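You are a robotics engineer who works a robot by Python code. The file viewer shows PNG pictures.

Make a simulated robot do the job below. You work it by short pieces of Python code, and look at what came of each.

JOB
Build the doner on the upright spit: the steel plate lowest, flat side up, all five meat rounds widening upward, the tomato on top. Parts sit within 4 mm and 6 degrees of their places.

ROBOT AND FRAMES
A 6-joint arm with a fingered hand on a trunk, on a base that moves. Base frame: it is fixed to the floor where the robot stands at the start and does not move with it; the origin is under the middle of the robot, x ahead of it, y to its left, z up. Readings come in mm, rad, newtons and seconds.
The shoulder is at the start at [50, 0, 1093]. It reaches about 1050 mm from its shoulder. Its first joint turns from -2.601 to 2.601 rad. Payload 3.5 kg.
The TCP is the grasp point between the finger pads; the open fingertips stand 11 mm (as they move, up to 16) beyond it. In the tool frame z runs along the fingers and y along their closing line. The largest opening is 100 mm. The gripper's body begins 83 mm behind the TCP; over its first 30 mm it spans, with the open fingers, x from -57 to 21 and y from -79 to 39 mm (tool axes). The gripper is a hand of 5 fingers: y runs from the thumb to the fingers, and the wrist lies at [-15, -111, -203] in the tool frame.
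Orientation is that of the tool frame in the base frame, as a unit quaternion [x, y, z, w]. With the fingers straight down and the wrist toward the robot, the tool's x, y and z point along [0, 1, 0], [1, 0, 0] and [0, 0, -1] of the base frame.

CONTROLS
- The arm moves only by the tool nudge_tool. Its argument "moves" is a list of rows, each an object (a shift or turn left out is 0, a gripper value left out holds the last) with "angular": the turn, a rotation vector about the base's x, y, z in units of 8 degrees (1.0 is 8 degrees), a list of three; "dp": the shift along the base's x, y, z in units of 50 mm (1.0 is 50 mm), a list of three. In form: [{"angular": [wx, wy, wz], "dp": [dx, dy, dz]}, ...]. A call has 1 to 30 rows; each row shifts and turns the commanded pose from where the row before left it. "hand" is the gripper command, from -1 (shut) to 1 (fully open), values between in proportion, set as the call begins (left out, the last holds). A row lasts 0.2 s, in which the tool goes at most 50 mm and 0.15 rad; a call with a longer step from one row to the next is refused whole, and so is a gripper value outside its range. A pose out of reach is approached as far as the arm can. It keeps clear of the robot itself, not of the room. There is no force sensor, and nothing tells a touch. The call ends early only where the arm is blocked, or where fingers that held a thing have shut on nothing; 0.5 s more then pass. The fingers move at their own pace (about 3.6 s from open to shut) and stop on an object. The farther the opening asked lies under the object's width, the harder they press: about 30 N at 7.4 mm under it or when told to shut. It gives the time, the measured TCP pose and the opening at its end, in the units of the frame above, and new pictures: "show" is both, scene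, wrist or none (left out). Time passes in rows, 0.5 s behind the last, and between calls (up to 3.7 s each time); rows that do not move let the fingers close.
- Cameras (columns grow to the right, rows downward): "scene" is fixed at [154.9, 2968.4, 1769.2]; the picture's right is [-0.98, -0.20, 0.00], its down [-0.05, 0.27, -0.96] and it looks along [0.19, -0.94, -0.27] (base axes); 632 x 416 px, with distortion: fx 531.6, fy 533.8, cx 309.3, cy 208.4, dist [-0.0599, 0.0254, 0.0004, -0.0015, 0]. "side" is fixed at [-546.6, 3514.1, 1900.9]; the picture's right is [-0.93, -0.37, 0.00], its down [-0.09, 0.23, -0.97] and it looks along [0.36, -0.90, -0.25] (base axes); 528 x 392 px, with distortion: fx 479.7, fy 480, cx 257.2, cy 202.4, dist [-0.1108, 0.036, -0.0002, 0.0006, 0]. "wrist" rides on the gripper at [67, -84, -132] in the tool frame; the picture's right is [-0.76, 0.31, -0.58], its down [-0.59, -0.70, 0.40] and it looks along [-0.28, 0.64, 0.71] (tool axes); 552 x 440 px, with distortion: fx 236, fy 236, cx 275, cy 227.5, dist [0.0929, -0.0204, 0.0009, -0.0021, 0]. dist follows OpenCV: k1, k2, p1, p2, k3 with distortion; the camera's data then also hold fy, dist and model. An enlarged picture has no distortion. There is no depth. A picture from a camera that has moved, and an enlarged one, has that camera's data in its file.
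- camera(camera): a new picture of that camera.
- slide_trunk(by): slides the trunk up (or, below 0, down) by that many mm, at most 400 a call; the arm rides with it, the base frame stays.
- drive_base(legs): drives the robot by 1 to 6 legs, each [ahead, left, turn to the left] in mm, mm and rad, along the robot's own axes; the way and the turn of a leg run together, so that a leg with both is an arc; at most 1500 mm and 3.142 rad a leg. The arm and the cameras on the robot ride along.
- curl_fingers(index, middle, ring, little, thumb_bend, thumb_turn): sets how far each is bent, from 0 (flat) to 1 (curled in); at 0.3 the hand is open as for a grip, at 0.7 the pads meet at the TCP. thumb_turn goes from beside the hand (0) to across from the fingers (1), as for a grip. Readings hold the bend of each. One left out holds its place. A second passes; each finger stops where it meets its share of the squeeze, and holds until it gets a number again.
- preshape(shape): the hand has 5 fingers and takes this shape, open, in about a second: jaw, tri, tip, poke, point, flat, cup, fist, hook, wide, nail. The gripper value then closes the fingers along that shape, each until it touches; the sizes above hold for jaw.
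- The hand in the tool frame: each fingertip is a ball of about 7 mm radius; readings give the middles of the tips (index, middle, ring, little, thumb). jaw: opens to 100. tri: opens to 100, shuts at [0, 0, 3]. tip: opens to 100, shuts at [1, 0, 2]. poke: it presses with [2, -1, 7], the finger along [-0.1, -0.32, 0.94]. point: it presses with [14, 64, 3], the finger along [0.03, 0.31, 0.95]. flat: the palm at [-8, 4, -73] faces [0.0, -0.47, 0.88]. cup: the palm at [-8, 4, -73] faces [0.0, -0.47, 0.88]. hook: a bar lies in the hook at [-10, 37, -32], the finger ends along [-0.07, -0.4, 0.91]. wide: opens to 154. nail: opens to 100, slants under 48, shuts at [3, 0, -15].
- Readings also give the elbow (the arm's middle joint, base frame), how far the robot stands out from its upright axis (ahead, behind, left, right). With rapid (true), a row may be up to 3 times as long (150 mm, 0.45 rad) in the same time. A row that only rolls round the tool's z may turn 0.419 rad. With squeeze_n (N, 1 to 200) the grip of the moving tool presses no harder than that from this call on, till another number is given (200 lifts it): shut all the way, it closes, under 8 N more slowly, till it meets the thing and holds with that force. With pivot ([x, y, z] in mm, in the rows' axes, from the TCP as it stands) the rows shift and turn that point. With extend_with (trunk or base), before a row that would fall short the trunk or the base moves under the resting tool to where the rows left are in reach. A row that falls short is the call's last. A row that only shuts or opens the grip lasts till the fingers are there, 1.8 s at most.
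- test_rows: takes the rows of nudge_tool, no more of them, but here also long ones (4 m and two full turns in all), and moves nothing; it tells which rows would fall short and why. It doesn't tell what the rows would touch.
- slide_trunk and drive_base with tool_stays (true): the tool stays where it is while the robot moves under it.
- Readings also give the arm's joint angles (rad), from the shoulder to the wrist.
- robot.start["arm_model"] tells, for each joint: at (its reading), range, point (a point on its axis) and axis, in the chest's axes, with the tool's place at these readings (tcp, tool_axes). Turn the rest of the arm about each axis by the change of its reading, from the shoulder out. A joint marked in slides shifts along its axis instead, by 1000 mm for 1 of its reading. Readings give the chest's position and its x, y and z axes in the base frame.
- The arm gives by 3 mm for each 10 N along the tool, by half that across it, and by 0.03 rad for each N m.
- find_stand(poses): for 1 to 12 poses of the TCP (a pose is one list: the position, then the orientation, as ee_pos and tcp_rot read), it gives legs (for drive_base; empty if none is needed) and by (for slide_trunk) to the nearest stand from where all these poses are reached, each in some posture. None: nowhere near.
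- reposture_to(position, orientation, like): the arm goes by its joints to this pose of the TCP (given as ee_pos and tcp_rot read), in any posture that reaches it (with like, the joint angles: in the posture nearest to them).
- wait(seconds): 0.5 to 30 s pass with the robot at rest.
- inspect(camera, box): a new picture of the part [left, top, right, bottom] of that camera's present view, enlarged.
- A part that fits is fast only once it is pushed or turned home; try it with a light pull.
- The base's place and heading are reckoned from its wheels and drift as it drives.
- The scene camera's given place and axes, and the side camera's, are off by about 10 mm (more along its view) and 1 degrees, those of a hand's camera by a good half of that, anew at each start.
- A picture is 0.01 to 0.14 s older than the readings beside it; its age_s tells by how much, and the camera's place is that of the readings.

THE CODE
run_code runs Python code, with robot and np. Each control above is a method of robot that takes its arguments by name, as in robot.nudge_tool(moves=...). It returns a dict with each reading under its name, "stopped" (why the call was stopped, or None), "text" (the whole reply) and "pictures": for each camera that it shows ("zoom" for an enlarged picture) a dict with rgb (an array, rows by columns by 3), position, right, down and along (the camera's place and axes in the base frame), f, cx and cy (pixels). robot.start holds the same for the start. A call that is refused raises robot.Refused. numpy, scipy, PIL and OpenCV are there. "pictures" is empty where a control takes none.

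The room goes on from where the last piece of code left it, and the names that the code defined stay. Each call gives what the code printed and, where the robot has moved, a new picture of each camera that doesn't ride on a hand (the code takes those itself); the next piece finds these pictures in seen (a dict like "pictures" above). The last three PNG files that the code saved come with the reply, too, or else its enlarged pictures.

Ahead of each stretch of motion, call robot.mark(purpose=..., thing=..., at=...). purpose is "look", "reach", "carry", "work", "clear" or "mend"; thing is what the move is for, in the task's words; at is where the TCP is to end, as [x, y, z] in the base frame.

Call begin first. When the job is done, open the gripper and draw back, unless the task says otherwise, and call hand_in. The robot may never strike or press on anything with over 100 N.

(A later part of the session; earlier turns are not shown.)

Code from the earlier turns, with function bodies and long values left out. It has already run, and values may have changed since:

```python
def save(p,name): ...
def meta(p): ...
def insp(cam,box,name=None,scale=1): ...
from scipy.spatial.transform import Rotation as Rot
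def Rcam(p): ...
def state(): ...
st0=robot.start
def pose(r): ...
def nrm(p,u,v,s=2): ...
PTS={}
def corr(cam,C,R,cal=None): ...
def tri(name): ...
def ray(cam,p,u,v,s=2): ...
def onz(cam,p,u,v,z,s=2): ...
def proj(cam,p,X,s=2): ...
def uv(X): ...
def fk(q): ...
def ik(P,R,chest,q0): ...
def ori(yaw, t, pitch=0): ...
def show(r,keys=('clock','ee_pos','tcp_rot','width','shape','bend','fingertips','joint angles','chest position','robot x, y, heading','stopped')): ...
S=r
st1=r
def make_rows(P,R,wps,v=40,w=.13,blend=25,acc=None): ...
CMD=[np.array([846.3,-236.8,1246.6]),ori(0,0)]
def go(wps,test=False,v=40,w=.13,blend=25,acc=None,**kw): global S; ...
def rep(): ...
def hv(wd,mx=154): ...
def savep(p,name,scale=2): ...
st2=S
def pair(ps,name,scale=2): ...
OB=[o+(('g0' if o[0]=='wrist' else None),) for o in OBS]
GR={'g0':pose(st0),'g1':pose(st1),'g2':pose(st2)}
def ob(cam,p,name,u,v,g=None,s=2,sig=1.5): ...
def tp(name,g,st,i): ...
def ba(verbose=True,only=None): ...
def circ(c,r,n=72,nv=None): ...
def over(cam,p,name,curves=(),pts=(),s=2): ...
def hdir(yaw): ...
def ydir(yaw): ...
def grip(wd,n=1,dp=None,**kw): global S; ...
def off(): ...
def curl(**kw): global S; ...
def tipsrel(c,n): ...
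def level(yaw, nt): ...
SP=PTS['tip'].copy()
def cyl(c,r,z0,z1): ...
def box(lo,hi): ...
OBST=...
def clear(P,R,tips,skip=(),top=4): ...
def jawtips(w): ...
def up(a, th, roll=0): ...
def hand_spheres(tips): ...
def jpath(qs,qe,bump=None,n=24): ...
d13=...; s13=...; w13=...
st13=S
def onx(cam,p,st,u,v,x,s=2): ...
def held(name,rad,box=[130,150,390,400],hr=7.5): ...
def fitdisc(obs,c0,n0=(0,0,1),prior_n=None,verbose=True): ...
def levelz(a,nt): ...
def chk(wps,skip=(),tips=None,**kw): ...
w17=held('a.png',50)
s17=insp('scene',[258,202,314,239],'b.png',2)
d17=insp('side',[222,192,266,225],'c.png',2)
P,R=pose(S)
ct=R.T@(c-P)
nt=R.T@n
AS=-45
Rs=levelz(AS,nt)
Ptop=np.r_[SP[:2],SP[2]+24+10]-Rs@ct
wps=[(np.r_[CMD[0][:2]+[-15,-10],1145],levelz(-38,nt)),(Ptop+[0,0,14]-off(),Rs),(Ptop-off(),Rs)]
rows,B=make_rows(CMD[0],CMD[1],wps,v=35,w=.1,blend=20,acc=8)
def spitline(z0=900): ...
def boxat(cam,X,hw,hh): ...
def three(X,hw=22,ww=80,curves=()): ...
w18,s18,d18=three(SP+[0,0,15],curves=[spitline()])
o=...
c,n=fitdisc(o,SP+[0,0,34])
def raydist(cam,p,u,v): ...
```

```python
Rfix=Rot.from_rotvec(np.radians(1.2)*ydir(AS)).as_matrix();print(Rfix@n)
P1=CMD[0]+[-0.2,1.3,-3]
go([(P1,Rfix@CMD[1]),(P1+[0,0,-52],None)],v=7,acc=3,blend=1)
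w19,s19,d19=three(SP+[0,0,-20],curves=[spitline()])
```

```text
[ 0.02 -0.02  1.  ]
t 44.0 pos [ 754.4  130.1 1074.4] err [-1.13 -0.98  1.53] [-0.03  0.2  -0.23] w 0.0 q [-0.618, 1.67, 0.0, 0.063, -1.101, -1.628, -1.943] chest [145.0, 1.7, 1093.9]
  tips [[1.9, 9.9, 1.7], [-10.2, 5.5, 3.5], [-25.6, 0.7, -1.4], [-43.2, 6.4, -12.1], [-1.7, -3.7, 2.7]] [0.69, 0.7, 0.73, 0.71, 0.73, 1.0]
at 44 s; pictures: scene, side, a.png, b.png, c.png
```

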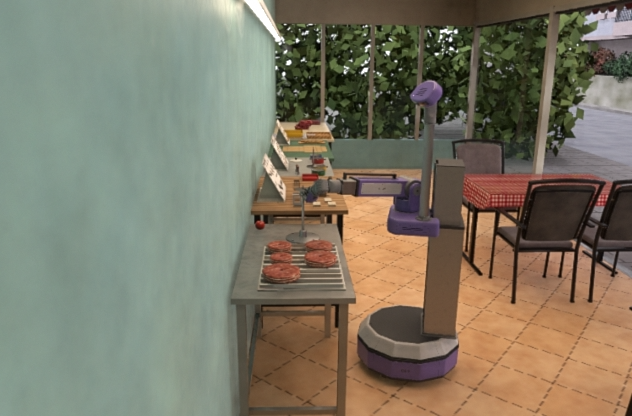

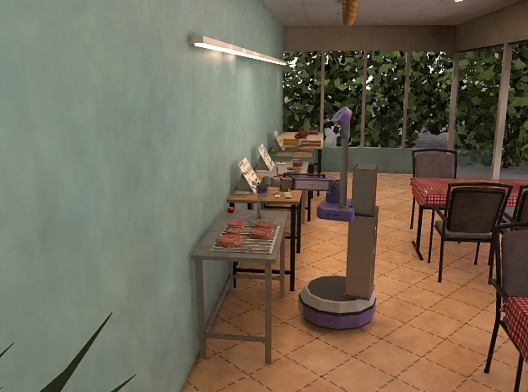

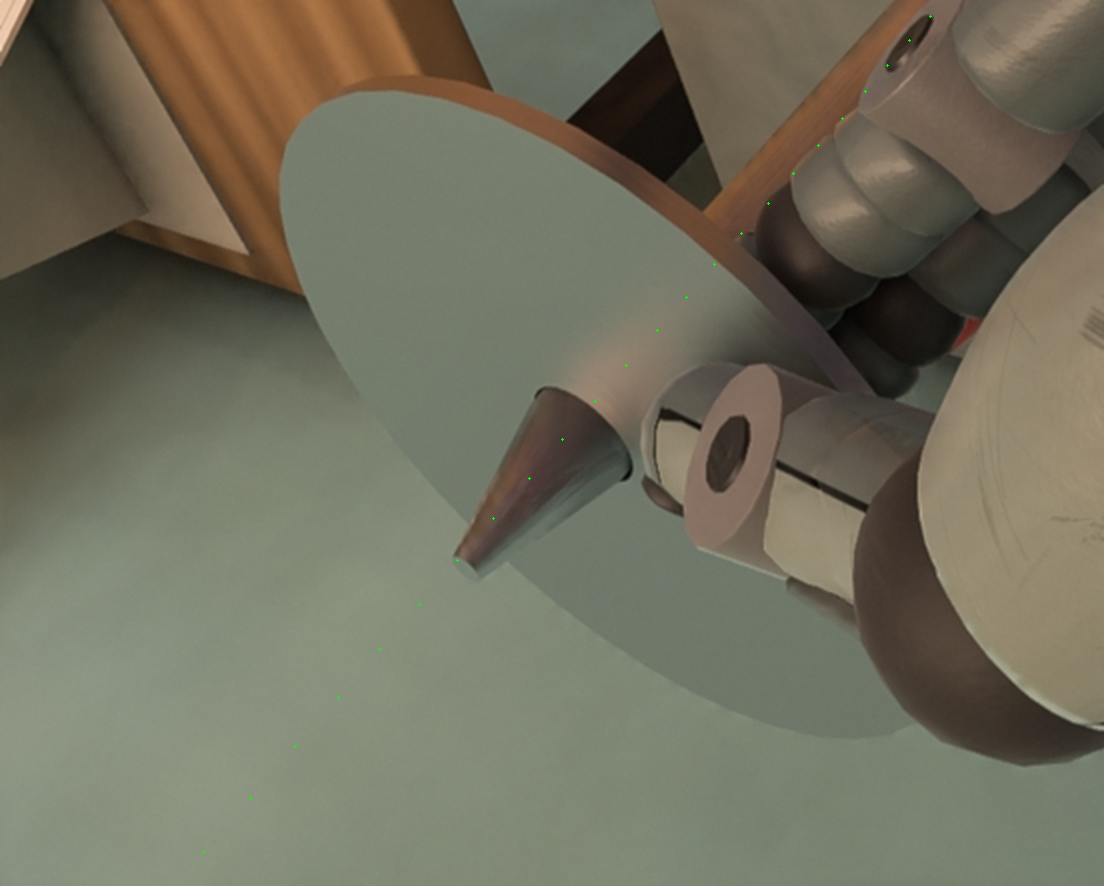

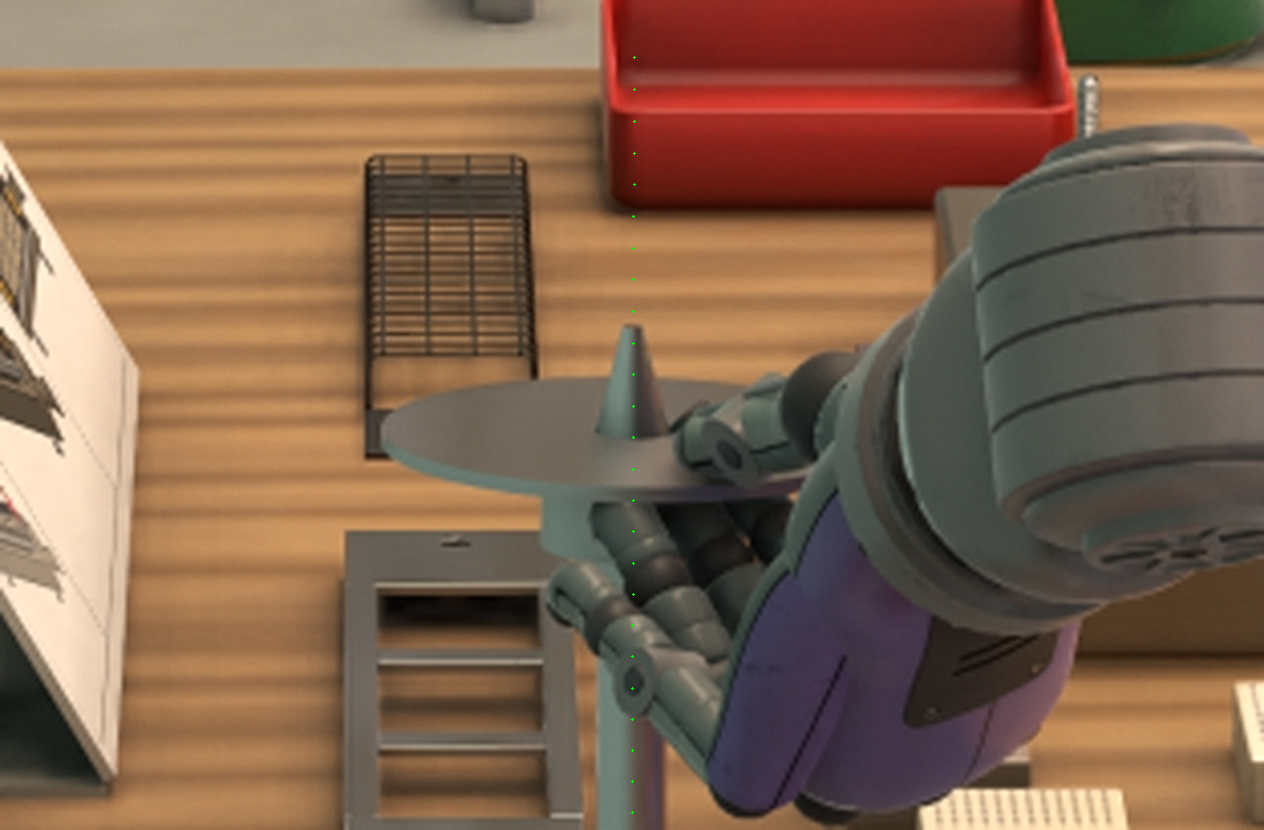

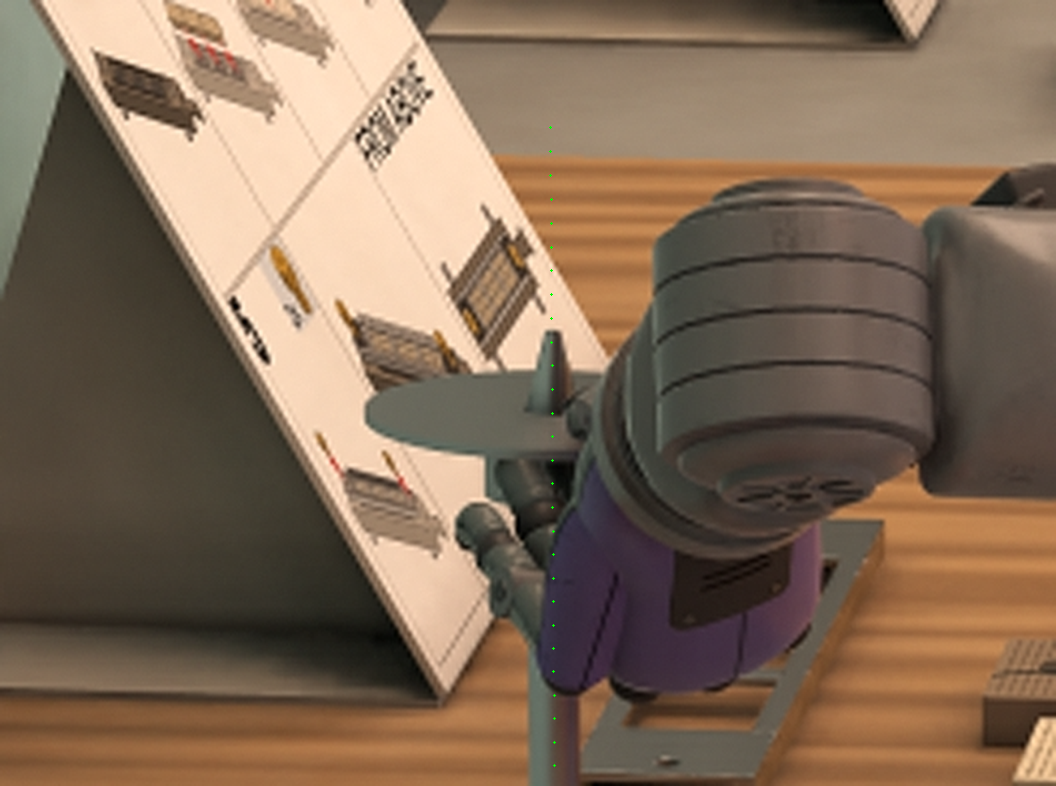

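```python
st19=S;GR['g19']=pose(S);ob('wrist',w19,'tip',466,570,g='g19',sig=2)
o=[('scene',s19,(381,430),50),('scene',s19,(580,377),50),('scene',s19,(470,388),50),('scene',s19,(650,489),50),('scene',s19,(500,475),50),('side',d19,(364,410),50),('side',d19,(510,370),50),('scene',s19,(631,432),0),('side',d19,(551,410),0)]
c,n=fitdisc(o,SP+[0,0,-21])
Rd=Rot.from_rotvec(np.radians(11)*hdir(AS)).as_matrix()@CMD[1]
P1=CMD[0]+[0,0,-25];P2=CMD[0]+[0,0,-100];P3=CMD[0]+[0,0,-218]
chk([(P1,Rd),(P3,None)],skip=('plate','hub'))
go([(P1,Rd),(P2,None)],v=14,w=.07,acc=5,blend=5)
w20,s20,d20=three(SP+[0,0,-120])
```

```text
c [ 779.18  102.95 1073.92] n [-0.027, -0.025, 0.999] tilt 2.1 res [ 0.1 -0.3  0.3 -0.1  0.1  0.1 -0.  -0.1  0.  -0.2 -0.  -0.1  0.2]
8 rows; q end [-0.59  1.34  0.    0.08 -0.92 -1.43 -1.72] margins [1.94 0.68 0.06 1.76 0.37 1.03] [(15.5, 'collar', 'index'), (18.9, 'spit', 'thumb'), (23.5, 'foot', 'middle'), (35.7, 'table', 'ring'), (48.2, 'rib1', 'little')]
t 46.5 pos [755.4 129.2 973.4] err [-0.13 -1.88  0.53] [-0.33 -0.18 -0.2 ] w 0.0 q [-0.586, 1.555, 0.0, 0.063, -0.916, -1.564, -1.887] chest [145.2, 1.6, 1093.9]
  tips [[4.3, 9.1, 2.6], [-11.7, 6.8, 4.2], [-27.3, 0.3, -1.7], [-43.2, 6.4, -12.1], [-1.7, -3.7, 2.7]] [0.69, 0.7, 0.73, 0.71, 0.73, 1.0]
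at 47 s; pictures: scene, side, a.png, b.png, c.png
```

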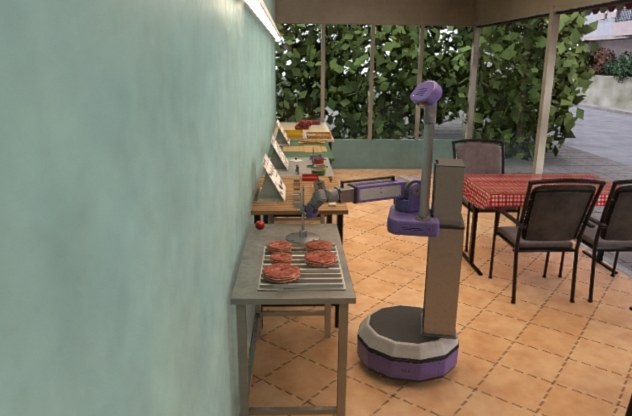

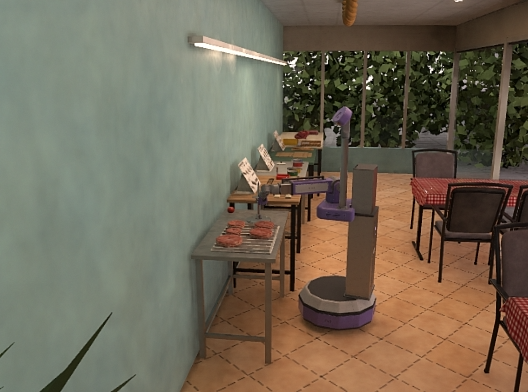

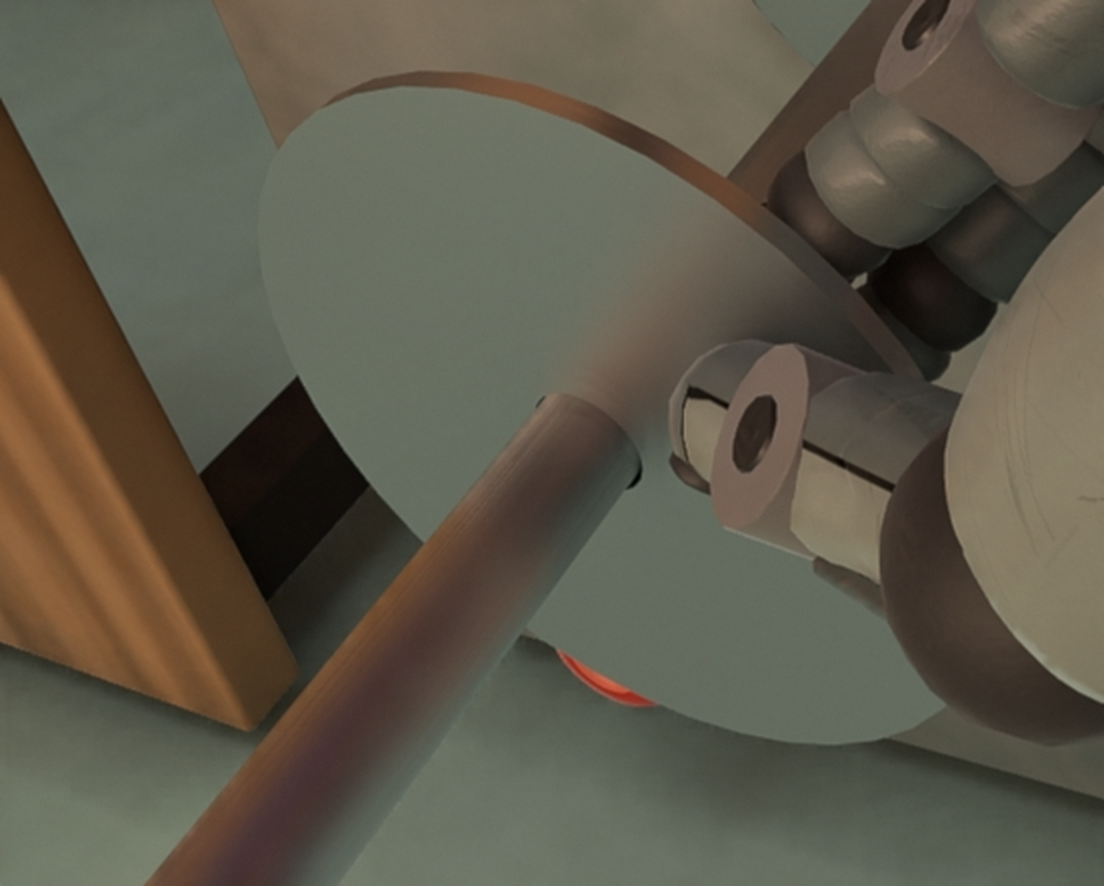

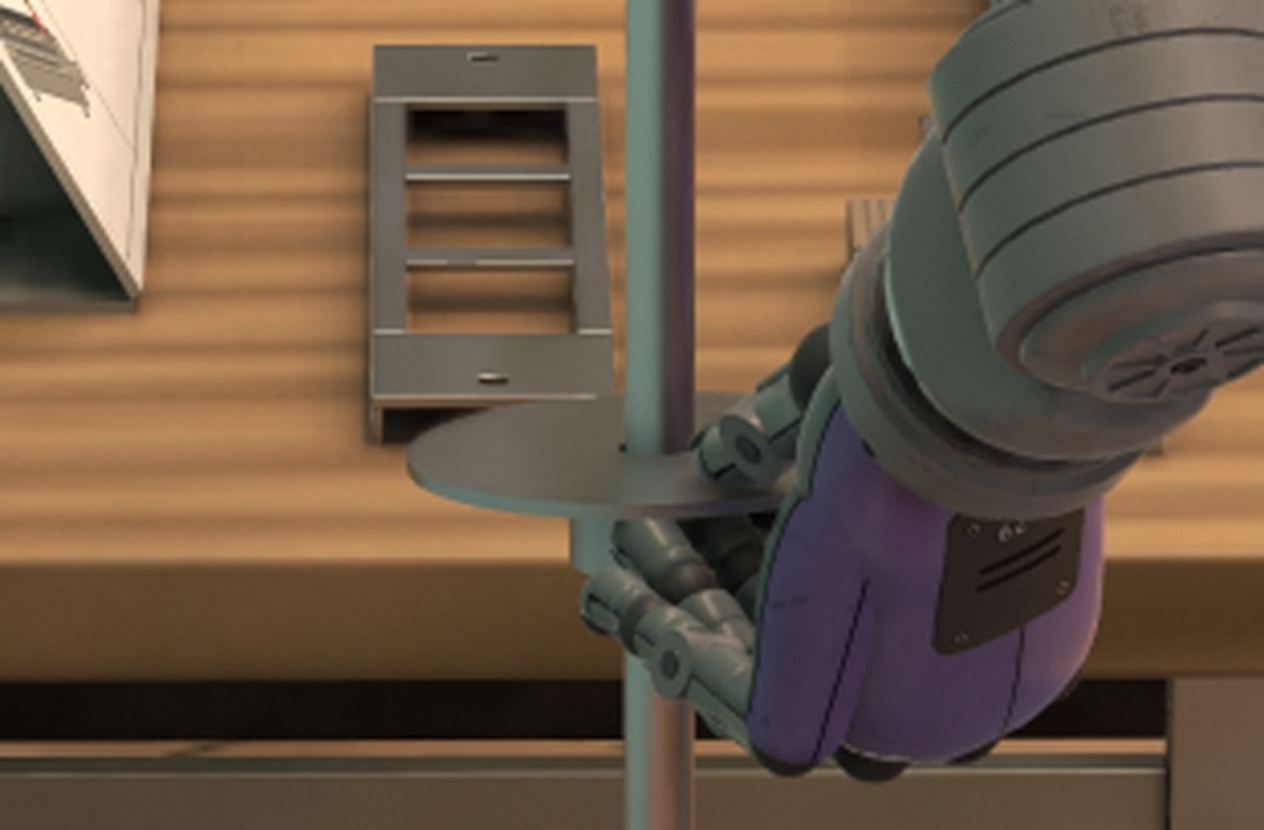

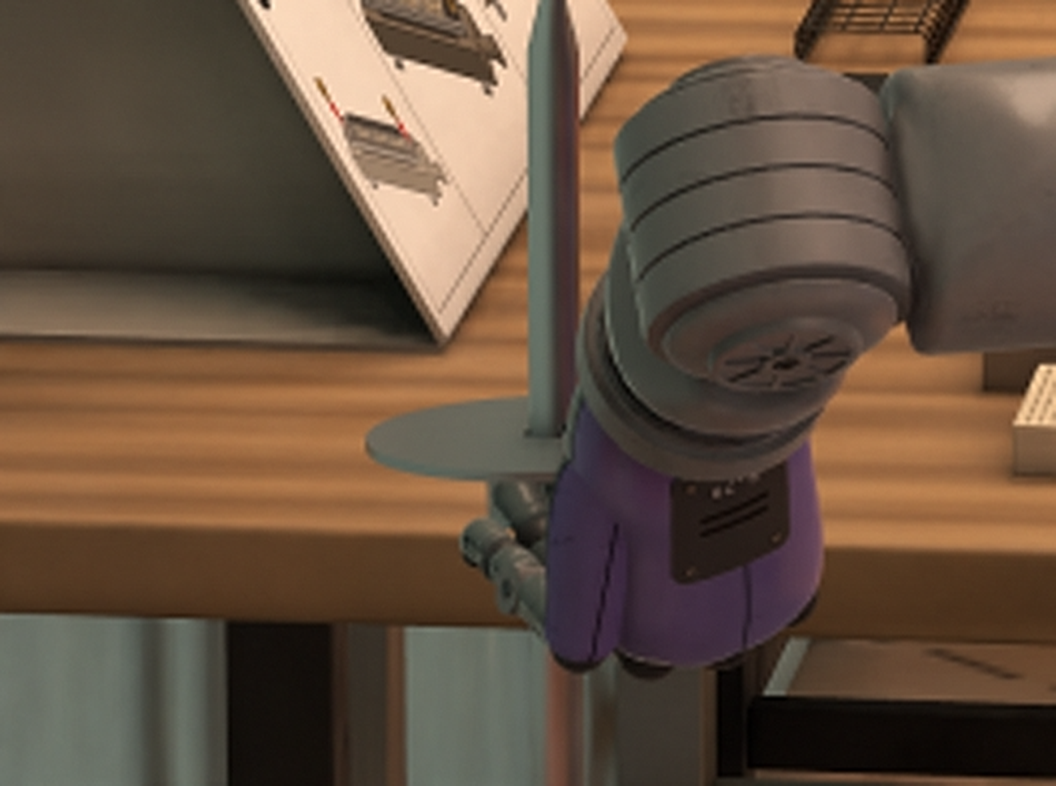

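```python
def zat(cam,p,u,v,s=2,XY=None):
    XY=SP if XY is None else XY
    C,d=ray(cam,p,u,v,s);t=(XY[:2]-C[:2])@d[:2]/(d[:2]@d[:2]);return C[2]+t*d[2]
zt=zat('scene',s20,659,450);print(zt,zat('side',d20,553,434))
go([(CMD[0]+[0,0,854.5-zt],None)],v=18,acc=5)
robot.mark(purpose='clear',thing='steel plate',at=(CMD[0]-55*ydir(AS)).tolist())
grip(18,n=3)
go([(CMD[0]-55*ydir(AS),None)],v=20,acc=7)
w21,s21,d21=three(np.r_[SP[:2],850],hw=26,ww=120,curves=[circ(np.r_[SP[:2],854.5],50)])
```

```text
970.6910353296427 970.6648861388084
t 49.0 pos [755.5 130.3 857.7] err [-0.03 -0.78  1.02] [-0.19 -0.02  0.06] w 0.0 q [-0.586, 1.346, 0.0, 0.077, -0.925, -1.436, -1.721] chest [145.2, 1.5, 1093.9]
  tips [[4.3, 9.1, 2.6], [-11.9, 5.3, 2.7], [-26.9, 2.3, -1.9], [-43.2, 6.4, -12.1], [-1.7, -3.7, 2.7]] [0.69, 0.71, 0.73, 0.71, 0.73, 1.0]
t 50.7 pos [754.6 130.2 857. ] err [-0.93 -0.88  0.32] [ 0.   -0.03  0.11] w 19.2 q [-0.586, 1.346, 0.0, 0.075, -0.923, -1.433, -1.721] chest [145.0, 1.9, 1093.9]
  tips [[6.6, 16.3, 4.3], [-10.9, 16.5, 4.5], [-27.1, 17.2, -0.7], [-43.3, 18.0, -11.3], [0.0, -15.9, 1.7]] [0.62, 0.63, 0.63, 0.61, 0.62, 1.0]
t 52.5 pos [718.9 169.5 858.2] err [ 2.26 -0.48  1.52] [ 0.   -0.03  0.11] w 18.6 q [-0.686, 1.346, 0.0, 0.07, -0.908, -1.508, -1.662] chest [144.9, 2.1, 1093.9]
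  tips [[6.5, 16.1, 3.9], [-10.9, 16.5, 4.5], [-27.1, 17.2, -0.7], [-43.3, 18.0, -11.3], [0.0, -15.9, 1.7]] [0.63, 0.63, 0.63, 0.61, 0.62, 1.0]
at 53 s; pictures: scene, side, a.png, b.png, c.png
```

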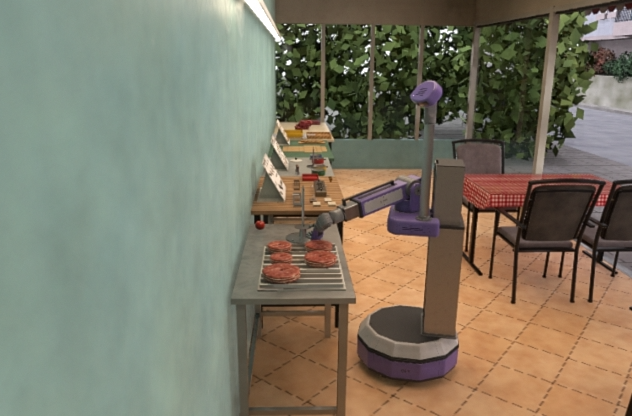

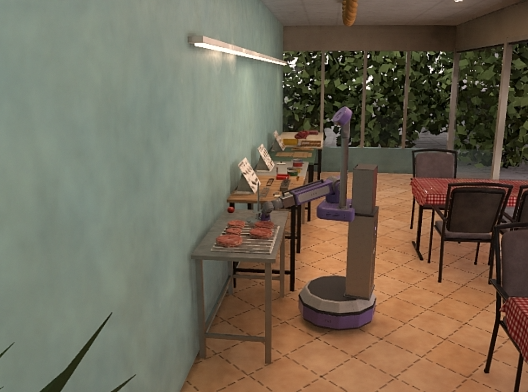

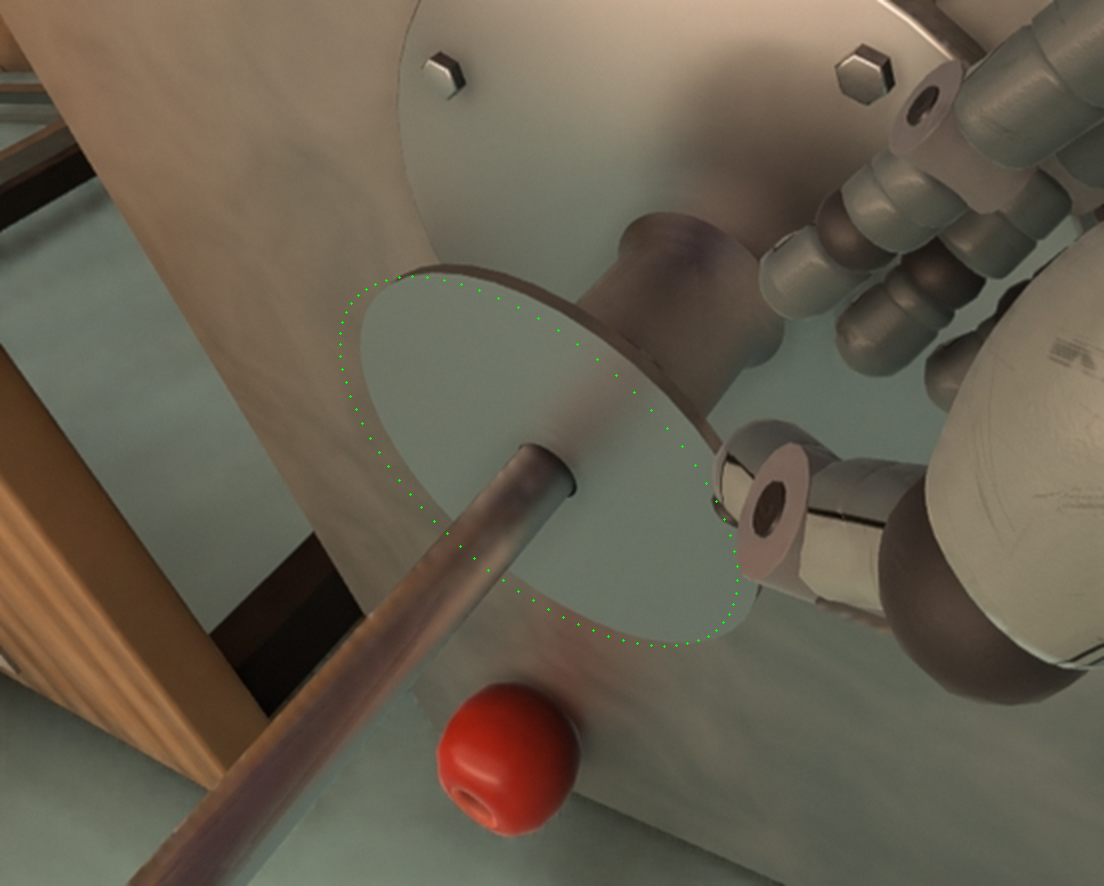

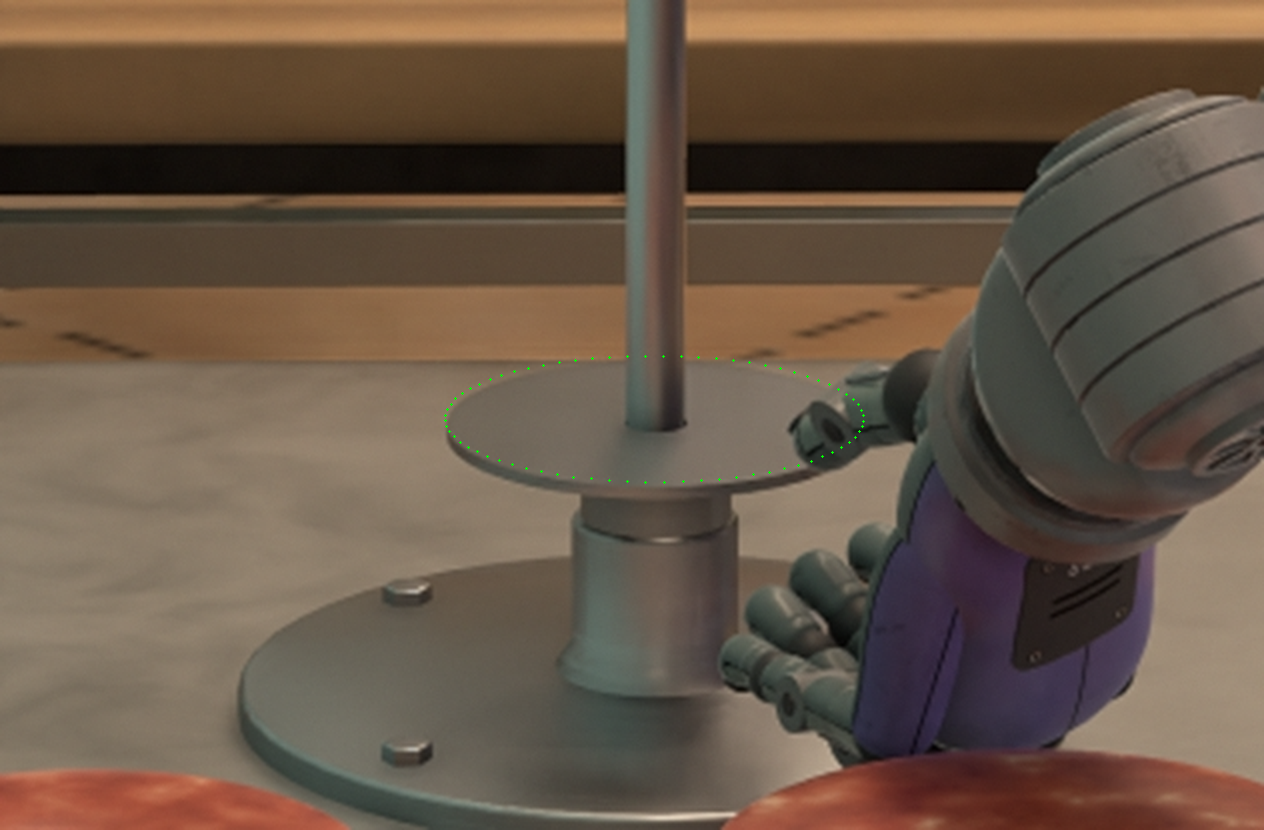

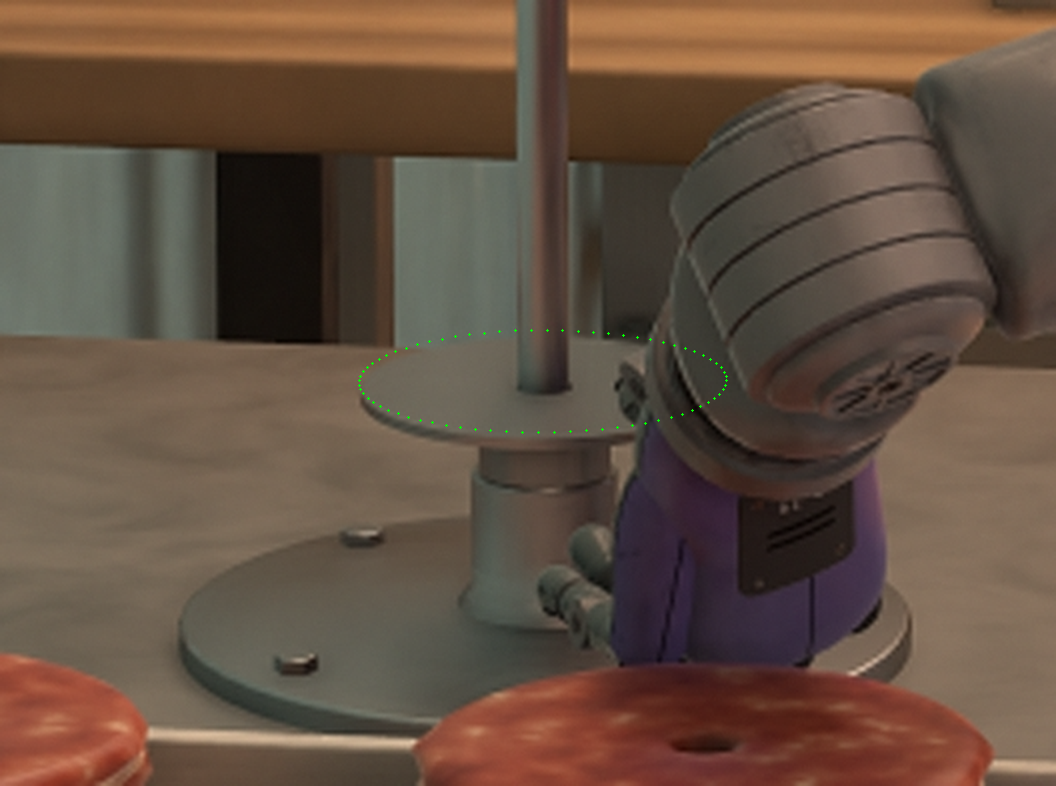

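```python
st21=S;GR['g21']=pose(S);GR['g13']=pose(st13)
PTS['plate3']=np.r_[SP[:2],853.5];PTS['b4']=2*PTS['root']-PTS['b1'];PTS['b4'][2]=792;PTS['plateB']=np.array([910.3,210.7,804])
for n_,c_ in [('b2',(441,77)),('b4',(863,77)),('plate3',(546,472)),('tom',(471,806))]: ob('wrist',w21,n_,*c_,g='g21',sig=2.5)
ob('scene',s21,'plate3',657,423);ob('side',d21,'plate3',544,385)
ob('wrist',w13,'b3',523,179,g='g13',sig=2);ob('wrist',w13,'plateB',455,544,g='g13');ob('scene',s13,'plateB',474,624);ob('side',d13,'plateB',353,529);ob('scene',s13,'b4',1146,640);ob('side',d13,'b4',983,476)
ba(only=['plate3','tip','root','tc','tom','m1','m2','m3','m4','m5','rb1','rk3'])
SP=PTS['tip'].copy();chest=np.array([144.6,1.5,1092.5])
OBST['spit']=cyl(SP,7,780,SP[2]);OBST['plate']=cyl(SP,50,849,853.5);OBST.pop('hub')
def widetips(w):
    a=np.array(st0['fingertips']);b=np.array(st2['fingertips']);c_=np.array(st1['fingertips'])
    return (a+(b-a)*(w-100)/21 if w<121 else b+(c_-b)*(w-121)/32).tolist()
Y1=40;R1=ori(Y1,30,0);m1=PTS['m1'];G=np.r_[m1[:2],828]+8*hdir(Y1)
Pup=CMD[0]+[-15,25,120];qu,_,_=ik(Pup,CMD[1],chest,np.array(S['joint angles']))
qe,m,_=ik(G+[0,0,75],R1,chest,[-.6,1.4,0,.2,.5,-1,-.1]);print(qu,qe,m)
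W=[(Pup,None)]+jpath(qu,qe,[0,.05,0,0,0,0,0],n=20)
chk(W,tips=widetips(135),v=40,w=.14,blend=25);print(clear(G,R1,widetips(135)))
for p,R in W[1::3]: print(p,clear(p,R,widetips(135),top=2))
for y in (20,30,40):
  for z in (1130,875):
    P=np.r_[SP[:2],z]+8*hdir(y);q,m,_=ik(P,ori(y,30),chest,qe);print(y,z,q,m.min().round(3),clear(P,ori(y,30),widetips(110)))
```

```text
scene [  0.36  -0.38 -19.79] [ 0.39 -0.2  -0.54] sd [5.49 5.13 4.98] [0.1  0.1  0.07]
side [ 9.61 -2.27 14.14] [-0.64  0.14  0.99] sd [7.28 6.13 6.61] [0.09 0.11 0.09]
wrist [-3.75 -0.8  -2.22] [0.13 0.21 0.06] sd [0.54 0.58 0.79] [0.1  0.1  0.11]
g0 [-2.7   0.03 -0.14] [-0.01 -0.02  0.1 ]
g1 [-0.5  -0.25 -0.21] [-0.04  0.06  0.04]
g2 [0.18 1.33 0.01] [ 0.01 -0.05 -0.08]
g3 [-0.4   0.63 -0.04] [-0.04 -0.01 -0.  ]
g19 [-0.12 -0.47  0.42] [-0.   -0.   -0.01]
g21 [ 0.96 -1.34 -0.15] [0.02 0.07 0.  ]
g13 [-0.08  0.1   0.04] [ 0.   -0.    0.01]
m1 [785.27 580.81 843.78] [2.33 5.88 2.33]
m2 [837.16 413.6  843.29] [2.24 5.77 2.16]
m3 [636.77 361.77 842.03] [1.75 5.53 2.07]
m4 [595.65 538.34 842.83] [1.86 5.64 2.24]
m5 [737.75 759.23 844.77] [2.59 6.52 2.75]
plate3 [777.44 107.03 853.12] [0.68 1.15 0.77]
rb1 [564.1  257.25 811.74] [1.76 6.58 2.41]
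rk3 [558.47 239.52 794.21] [1.75 6.64 2.46]
root [778.3  105.06 829.3 ] [0.57 0.7  0.9 ]
tc [1164.24  -99.6   779.98] [1.04 1.18 1.09]
tip [ 778.29  104.82 1094.27] [0.56 0.72 0.68]
tom [1074.01  -11.27  827.34] [0.83 0.89 0.88]
rms 3.202346274645341 [('scene', 'b2', [-1.9, 2.1]), ('side', 'b2', [1.8, -2.7]), ('scene', 'tip', [0.1, 2.6]), ('side', 'tip', [-1.0, -3.5]), ('side', 'root', [1.5, -2.1]), ('side', 'b3', [2.0, -2.0]), ('scene', 'tc2', [-1.4, 3.9]), ('side', 'tc2', [1.8, -4.1]), ('scene', 'm3', [-0.5, 3.1]), ('scene', 'm4', [-0.5, 2.5]), ('scene', 'rk3', [-0.0, 2.1]), ('side', 'rk3', [0.1, -2.8]), ('side', 'rb10', [0.4, -2.5]), ('scene', 'rb1', [-0.2, 2.3]), ('side', 'rb1', [0.3, -2.9]), ('side', 'm3', [0.5, -2.2]), ('side', 'th1', [-2.1, -3.6]), ('wrist', 'b4', [-2.0, 2.5]), ('scene', 'plate3', [-2.4, 3.2]), ('side', 'plate3', [2.4, -5.5]), ('side', 'plateB', [2.1, -1.3]), ('scene', 'b4', [12.9, -25.3]), ('side', 'b4', [-13.3, 31.2])]
[-0.74  1.56  0.    0.06 -0.9  -1.69 -1.8 ] [-0.64  1.54  0.    0.24  0.57 -0.93 -0.08] [1.93 0.87 0.1  2.29 1.08 2.92]
25 rows; q end [-0.64  1.54  0.    0.24  0.57 -0.93 -0.08] margins [1.83 0.68 0.06 1.96 0.34 1.24] [(-7.6, 'foot', 'middle'), (-5.6, 'table', 'ring'), (-0.3, 'rackbase', 'little'), (1.4, 'rib1', 'little'), (8.0, 'm3', 'palm')]
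[(-0.2, 'm1', 'thumb'), (9.4, 'rib6', 'ring'), (21.1, 'rib5', 'thumb'), (27.5, 'rackbase', 'ring')]
[708.56 209.42 967.48] [(58.8, 'm3', 'little'), (83.8, 'rib1', 'little')]
[724.03 258.34 934.82] [(25.6, 'm3', 'index'), (57.0, 'rib1', 'index')]
[734.05 316.16 907.66] [(12.7, 'm3', 'index'), (28.2, 'm2', 'ring')]
[740.65 380.52 889.83] [(26.2, 'm2', 'ring'), (45.3, 'rib4', 'index')]
[746.76 447.66 883.36] [(24.4, 'm1', 'middle'), (59.3, 'rib5', 'middle')]
[756.24 512.82 888.41] [(41.9, 'm1', 'middle'), (75.4, 'm3', 'thumb')]
[772.98 570.66 901.51] [(54.2, 'm1', 'ring'), (71.4, 'm4', 'thumb')]
20 1130 [ 0.07  1.95  0.    0.08  0.66 -1.46 -0.14] 0.077 [(54.7, 'spit', 'ring'), (257.7, 'plate', 'ring'), (266.0, 'wall', 'middle'), (283.9, 'collar', 'ring')]
20 875 [ 0.07  1.47  0.    0.04  0.75 -1.1  -0.46] 0.04 [(9.8, 'plate', 'ring'), (12.7, 'spit', 'palm'), (47.5, 'collar', 'ring'), (63.8, 'foot', 'ring')]
30 1130 [ 0.08  1.93  0.    0.1   0.74 -1.57 -0.29] 0.101 [(54.7, 'spit', 'ring'), (257.7, 'plate', 'ring'), (261.9, 'wall', 'little'), (283.9, 'collar', 'ring')]
30 875 [ 0.08  1.48  0.    0.07  0.79 -1.24 -0.6 ] 0.066 [(9.8, 'plate', 'ring'), (12.7, 'spit', 'palm'), (47.7, 'collar', 'ring'), (63.8, 'foot', 'ring')]
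40 1130 [ 0.09  1.92  0.    0.13  0.79 -1.67 -0.42] 0.126 [(54.7, 'spit', 'ring'), (255.2, 'wall', 'little'), (257.7, 'plate', 'ring'), (283.9, 'collar', 'ring')]
40 875 [ 0.09  1.48  0.    0.09  0.81 -1.37 -0.73] 0.092 [(9.8, 'plate', 'ring'), (12.7, 'spit', 'palm'), (47.9, 'collar', 'ring'), (63.8, 'foot', 'ring')]
at 53 s; pictures: none, as the robot has not moved
```

```python
OB[:]=[o for o in OB if not(o[0]=='side' and o[3]=='b4')]
ba(only=['plate3','tip','root','tc','tom','m1','m2','m3','m4','m5','rb1','rk3'])
SP=PTS['tip'].copy()
m1=PTS['m1'];G=np.r_[m1[:2],828]+8*hdir(Y1)
Pup=CMD[0]+[-12,20,130];qu,_,_=ik(Pup,CMD[1],chest,np.array(S['joint angles']))
qe,m,_=ik(G+[0,0,70],R1,chest,[-.6,1.4,0,.2,.5,-1,-.1])
W=[(Pup,None)]+jpath(qu,qe,[0,.13,0,0,0,0,0],n=20)
chk(W,tips=widetips(135),v=42,w=.145,blend=25)
for p,R in W[1::3]: print(p,clear(p,R,widetips(135),top=2))
```

```text
scene [  2.89  -7.97 -15.04] [ 0.23 -0.25 -0.36] sd [5.5  5.15 4.97] [0.1  0.1  0.07]
side [11.83 -7.28  5.23] [-0.67  0.11  0.46] sd [7.43 6.18 6.7 ] [0.09 0.11 0.09]
wrist [-3.69 -1.04 -2.96] [0.09 0.18 0.05] sd [0.54 0.58 0.79] [0.1  0.1  0.11]
g0 [-2.11 -0.14  0.08] [-0.02 -0.01  0.08]
g1 [-0.23 -0.25 -0.48] [-0.06  0.02  0.02]
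g2 [ 0.16  0.69 -0.61] [-0.01 -0.07 -0.07]
g3 [-0.1   0.29  0.13] [-0.01  0.   -0.01]
g19 [ 0.09 -0.36  0.82] [-0.   -0.01 -0.  ]
g21 [ 0.01 -0.5  -0.03] [-0.01  0.05  0.  ]
g13 [0.12 0.13 0.06] [ 0. -0.  0.]
m1 [789.45 567.15 839.93] [2.34 5.94 2.36]
m2 [840.72 402.3  840.41] [2.25 5.83 2.19]
m3 [639.83 348.74 839.45] [1.76 5.64 2.11]
m4 [599.01 523.5  839.4 ] [1.86 5.76 2.29]
m5 [742.54 743.44 839.88] [2.6 6.6 2.8]
plate3 [777.44 106.95 853.82] [0.69 1.16 0.77]
rb1 [568.33 237.76 806.23] [1.77 6.72 2.46]
rk3 [562.94 218.68 788.12] [1.77 6.78 2.51]
root [778.28 105.17 830.13] [0.57 0.7  0.9 ]
tc [1164.66  -99.68  779.67] [1.04 1.18 1.1 ]
tip [ 778.33  105.04 1094.94] [0.57 0.72 0.68]
tom [1074.19  -11.11  827.61] [0.83 0.89 0.89]
rms 0.4107640852508212 []
24 rows; q end [-0.62  1.53  0.    0.23  0.59 -0.93 -0.11] margins [1.84 0.68 0.06 1.96 0.34 1.22] [(-7.6, 'foot', 'middle'), (-5.6, 'table', 'ring'), (-0.3, 'rackbase', 'little'), (1.4, 'rib1', 'little'), (9.6, 'm3', 'palm')]
[713.45 205.63 988.38] [(81.1, 'm3', 'little'), (97.6, 'plate', 'middle')]
[733.02 256.66 974.07] [(65.5, 'm3', 'index'), (94.8, 'm2', 'ring')]
[746.44 315.84 959.14] [(67.0, 'm3', 'index'), (69.1, 'm2', 'middle')]
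[754.98 380.21 946.73] [(75.3, 'm2', 'middle'), (93.9, 'm1', 'middle')]
[760.98 445.63 937.1 ] [(83.0, 'm1', 'middle'), (99.9, 'm2', 'middle')]
[768.15 507.3  928.74] [(86.2, 'm1', 'middle'), (103.8, 'm2', 'thumb')]
[780.35 559.94 914.87] [(69.4, 'm1', 'ring'), (85.7, 'm4', 'thumb')]
at 53 s; pictures: none, as the robot has not moved
```

```python
robot.mark(purpose='reach',thing='smallest meat round',at=G.tolist())
go(W,v=42,w=.145,blend=25,hand=hv(134))
w22,s22,d22=three(m1,hw=30,ww=150,curves=[circ(m1,57),circ(m1,8,16)])
```

```text
t 54.4 pos [723.9 236.1 983. ] err [ -60.41 -337.18   85.  ] [-88.87 -24.89  91.29] w 128.6 q [-0.717, 1.653, 0.0, 0.084, -0.696, -1.595, -1.587] chest [144.9, 2.1, 1093.9]
  tips [[6.2, 70.8, -9.4], [-11.1, 71.9, -6.6], [-26.8, 71.1, -8.1], [-43.5, 65.2, -29.7], [-1.3, -72.6, -3.9]] [0.2, 0.21, 0.21, 0.14, 0.0, 1.0]
at 54 s; pictures: scene, side, a.png, b.png, c.png
```

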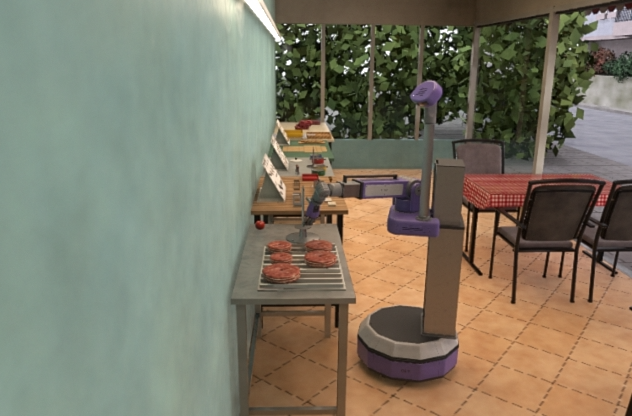

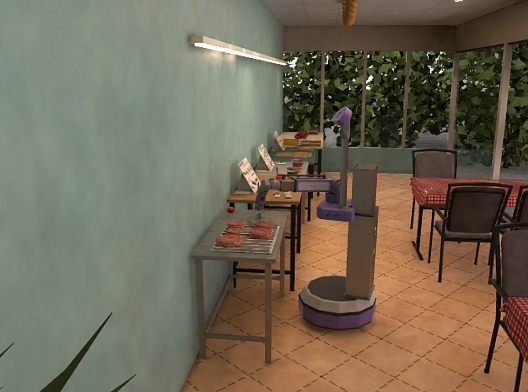

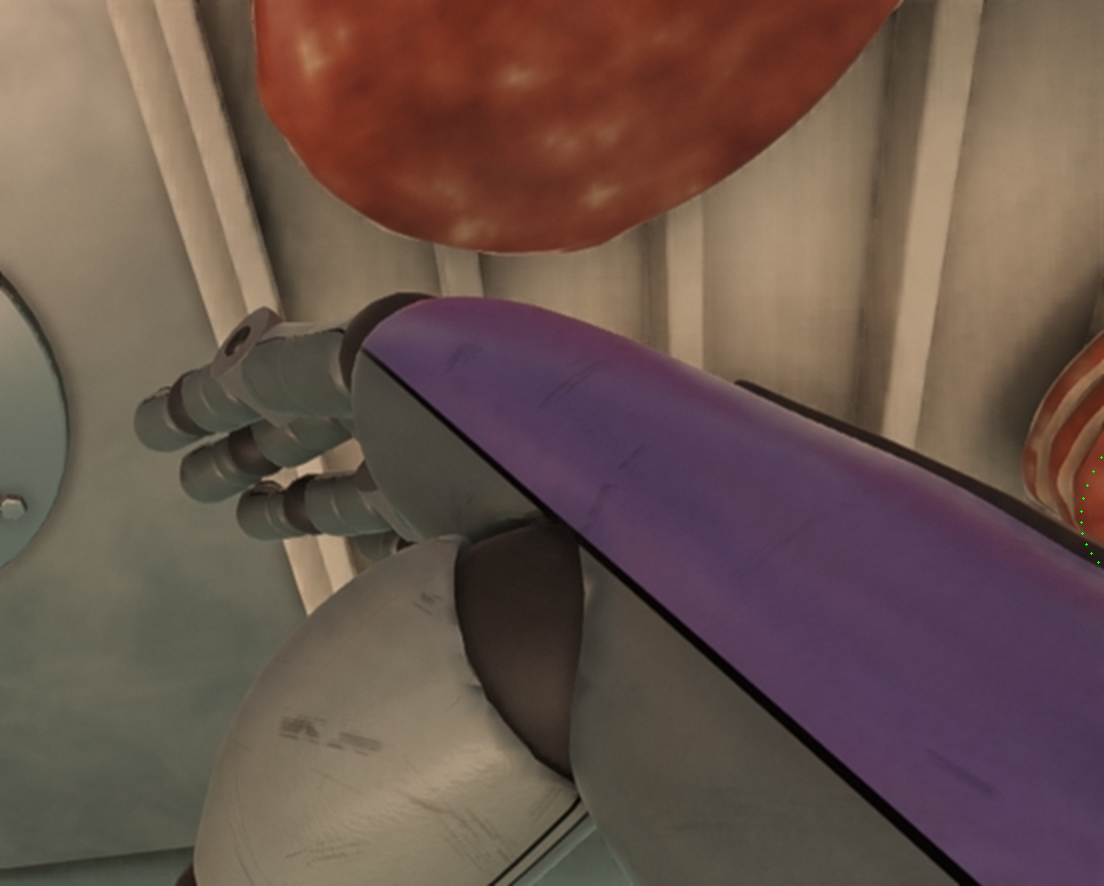

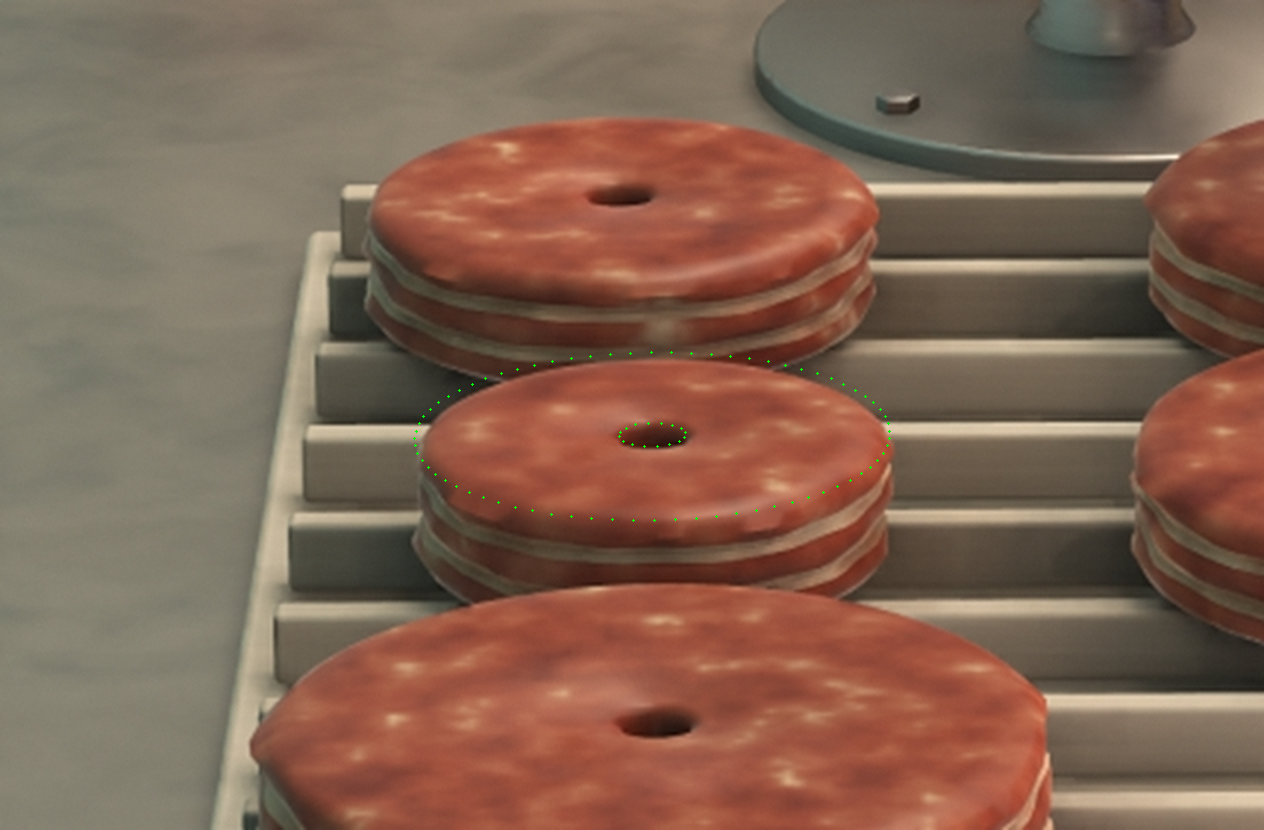

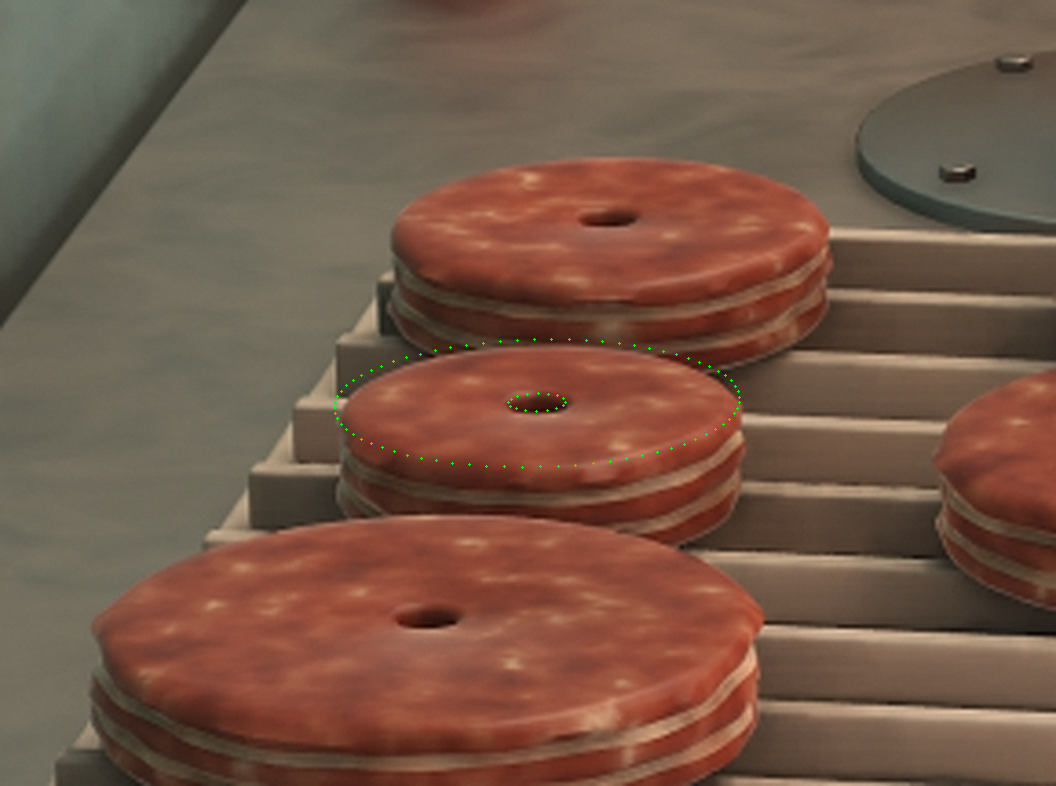

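```python
print(S['text']);print([k for k in S])
```

```text
clock: 54.4
ee_pos: [723.9, 236.1, 983.0]
tcp_rot: [-0.258, 0.74, -0.575, 0.236]
width: 128.6
shape: wide
bend: [0.2, 0.21, 0.21, 0.14, 0.0, 1.0]
fingertips: [[6.2, 70.8, -9.4], [-11.1, 71.9, -6.6], [-26.8, 71.1, -8.1], [-43.5, 65.2, -29.7], [-1.3, -72.6, -3.9]]
joint angles: [-0.717, 1.653, 0.0, 0.084, -0.696, -1.595, -1.587]
elbow: [542.2, 303.2, 1126.9]
out of reach, approached as far as the arm can: row 7 (row 7: the arm would meet the robot's body; short by 9.0 mm and 0.052 rad)
joints allow a turn about the tool's z of: [0.698, -0.698]
trunk travel left (down, up): [-588.0, 122.0]
robot x, y, heading: [144.0, -0.8, 0.002]
stands out: [600.0, 332.0, 434.0, 310.0]
chest position: [144.9, 2.1, 1093.9]
chest axes: [[1.0, -0.0002, -0.0004], [0.0002, 1.0, -0.0015], [0.0004, 0.0015, 1.0]]
['stopped', 'text', 'clock', 'ee_pos', 'tcp_rot', 'width', 'shape', 'bend', 'fingertips', 'joint angles', 'elbow', 'out of reach, approached as far as the arm can', "joints allow a turn about the tool's z of", 'trunk travel left (down, up)', 'robot x, y, heading', 'stands out', 'chest position', 'chest axes', 'pictures']
at 54 s; pictures: none, as the robot has not moved
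```

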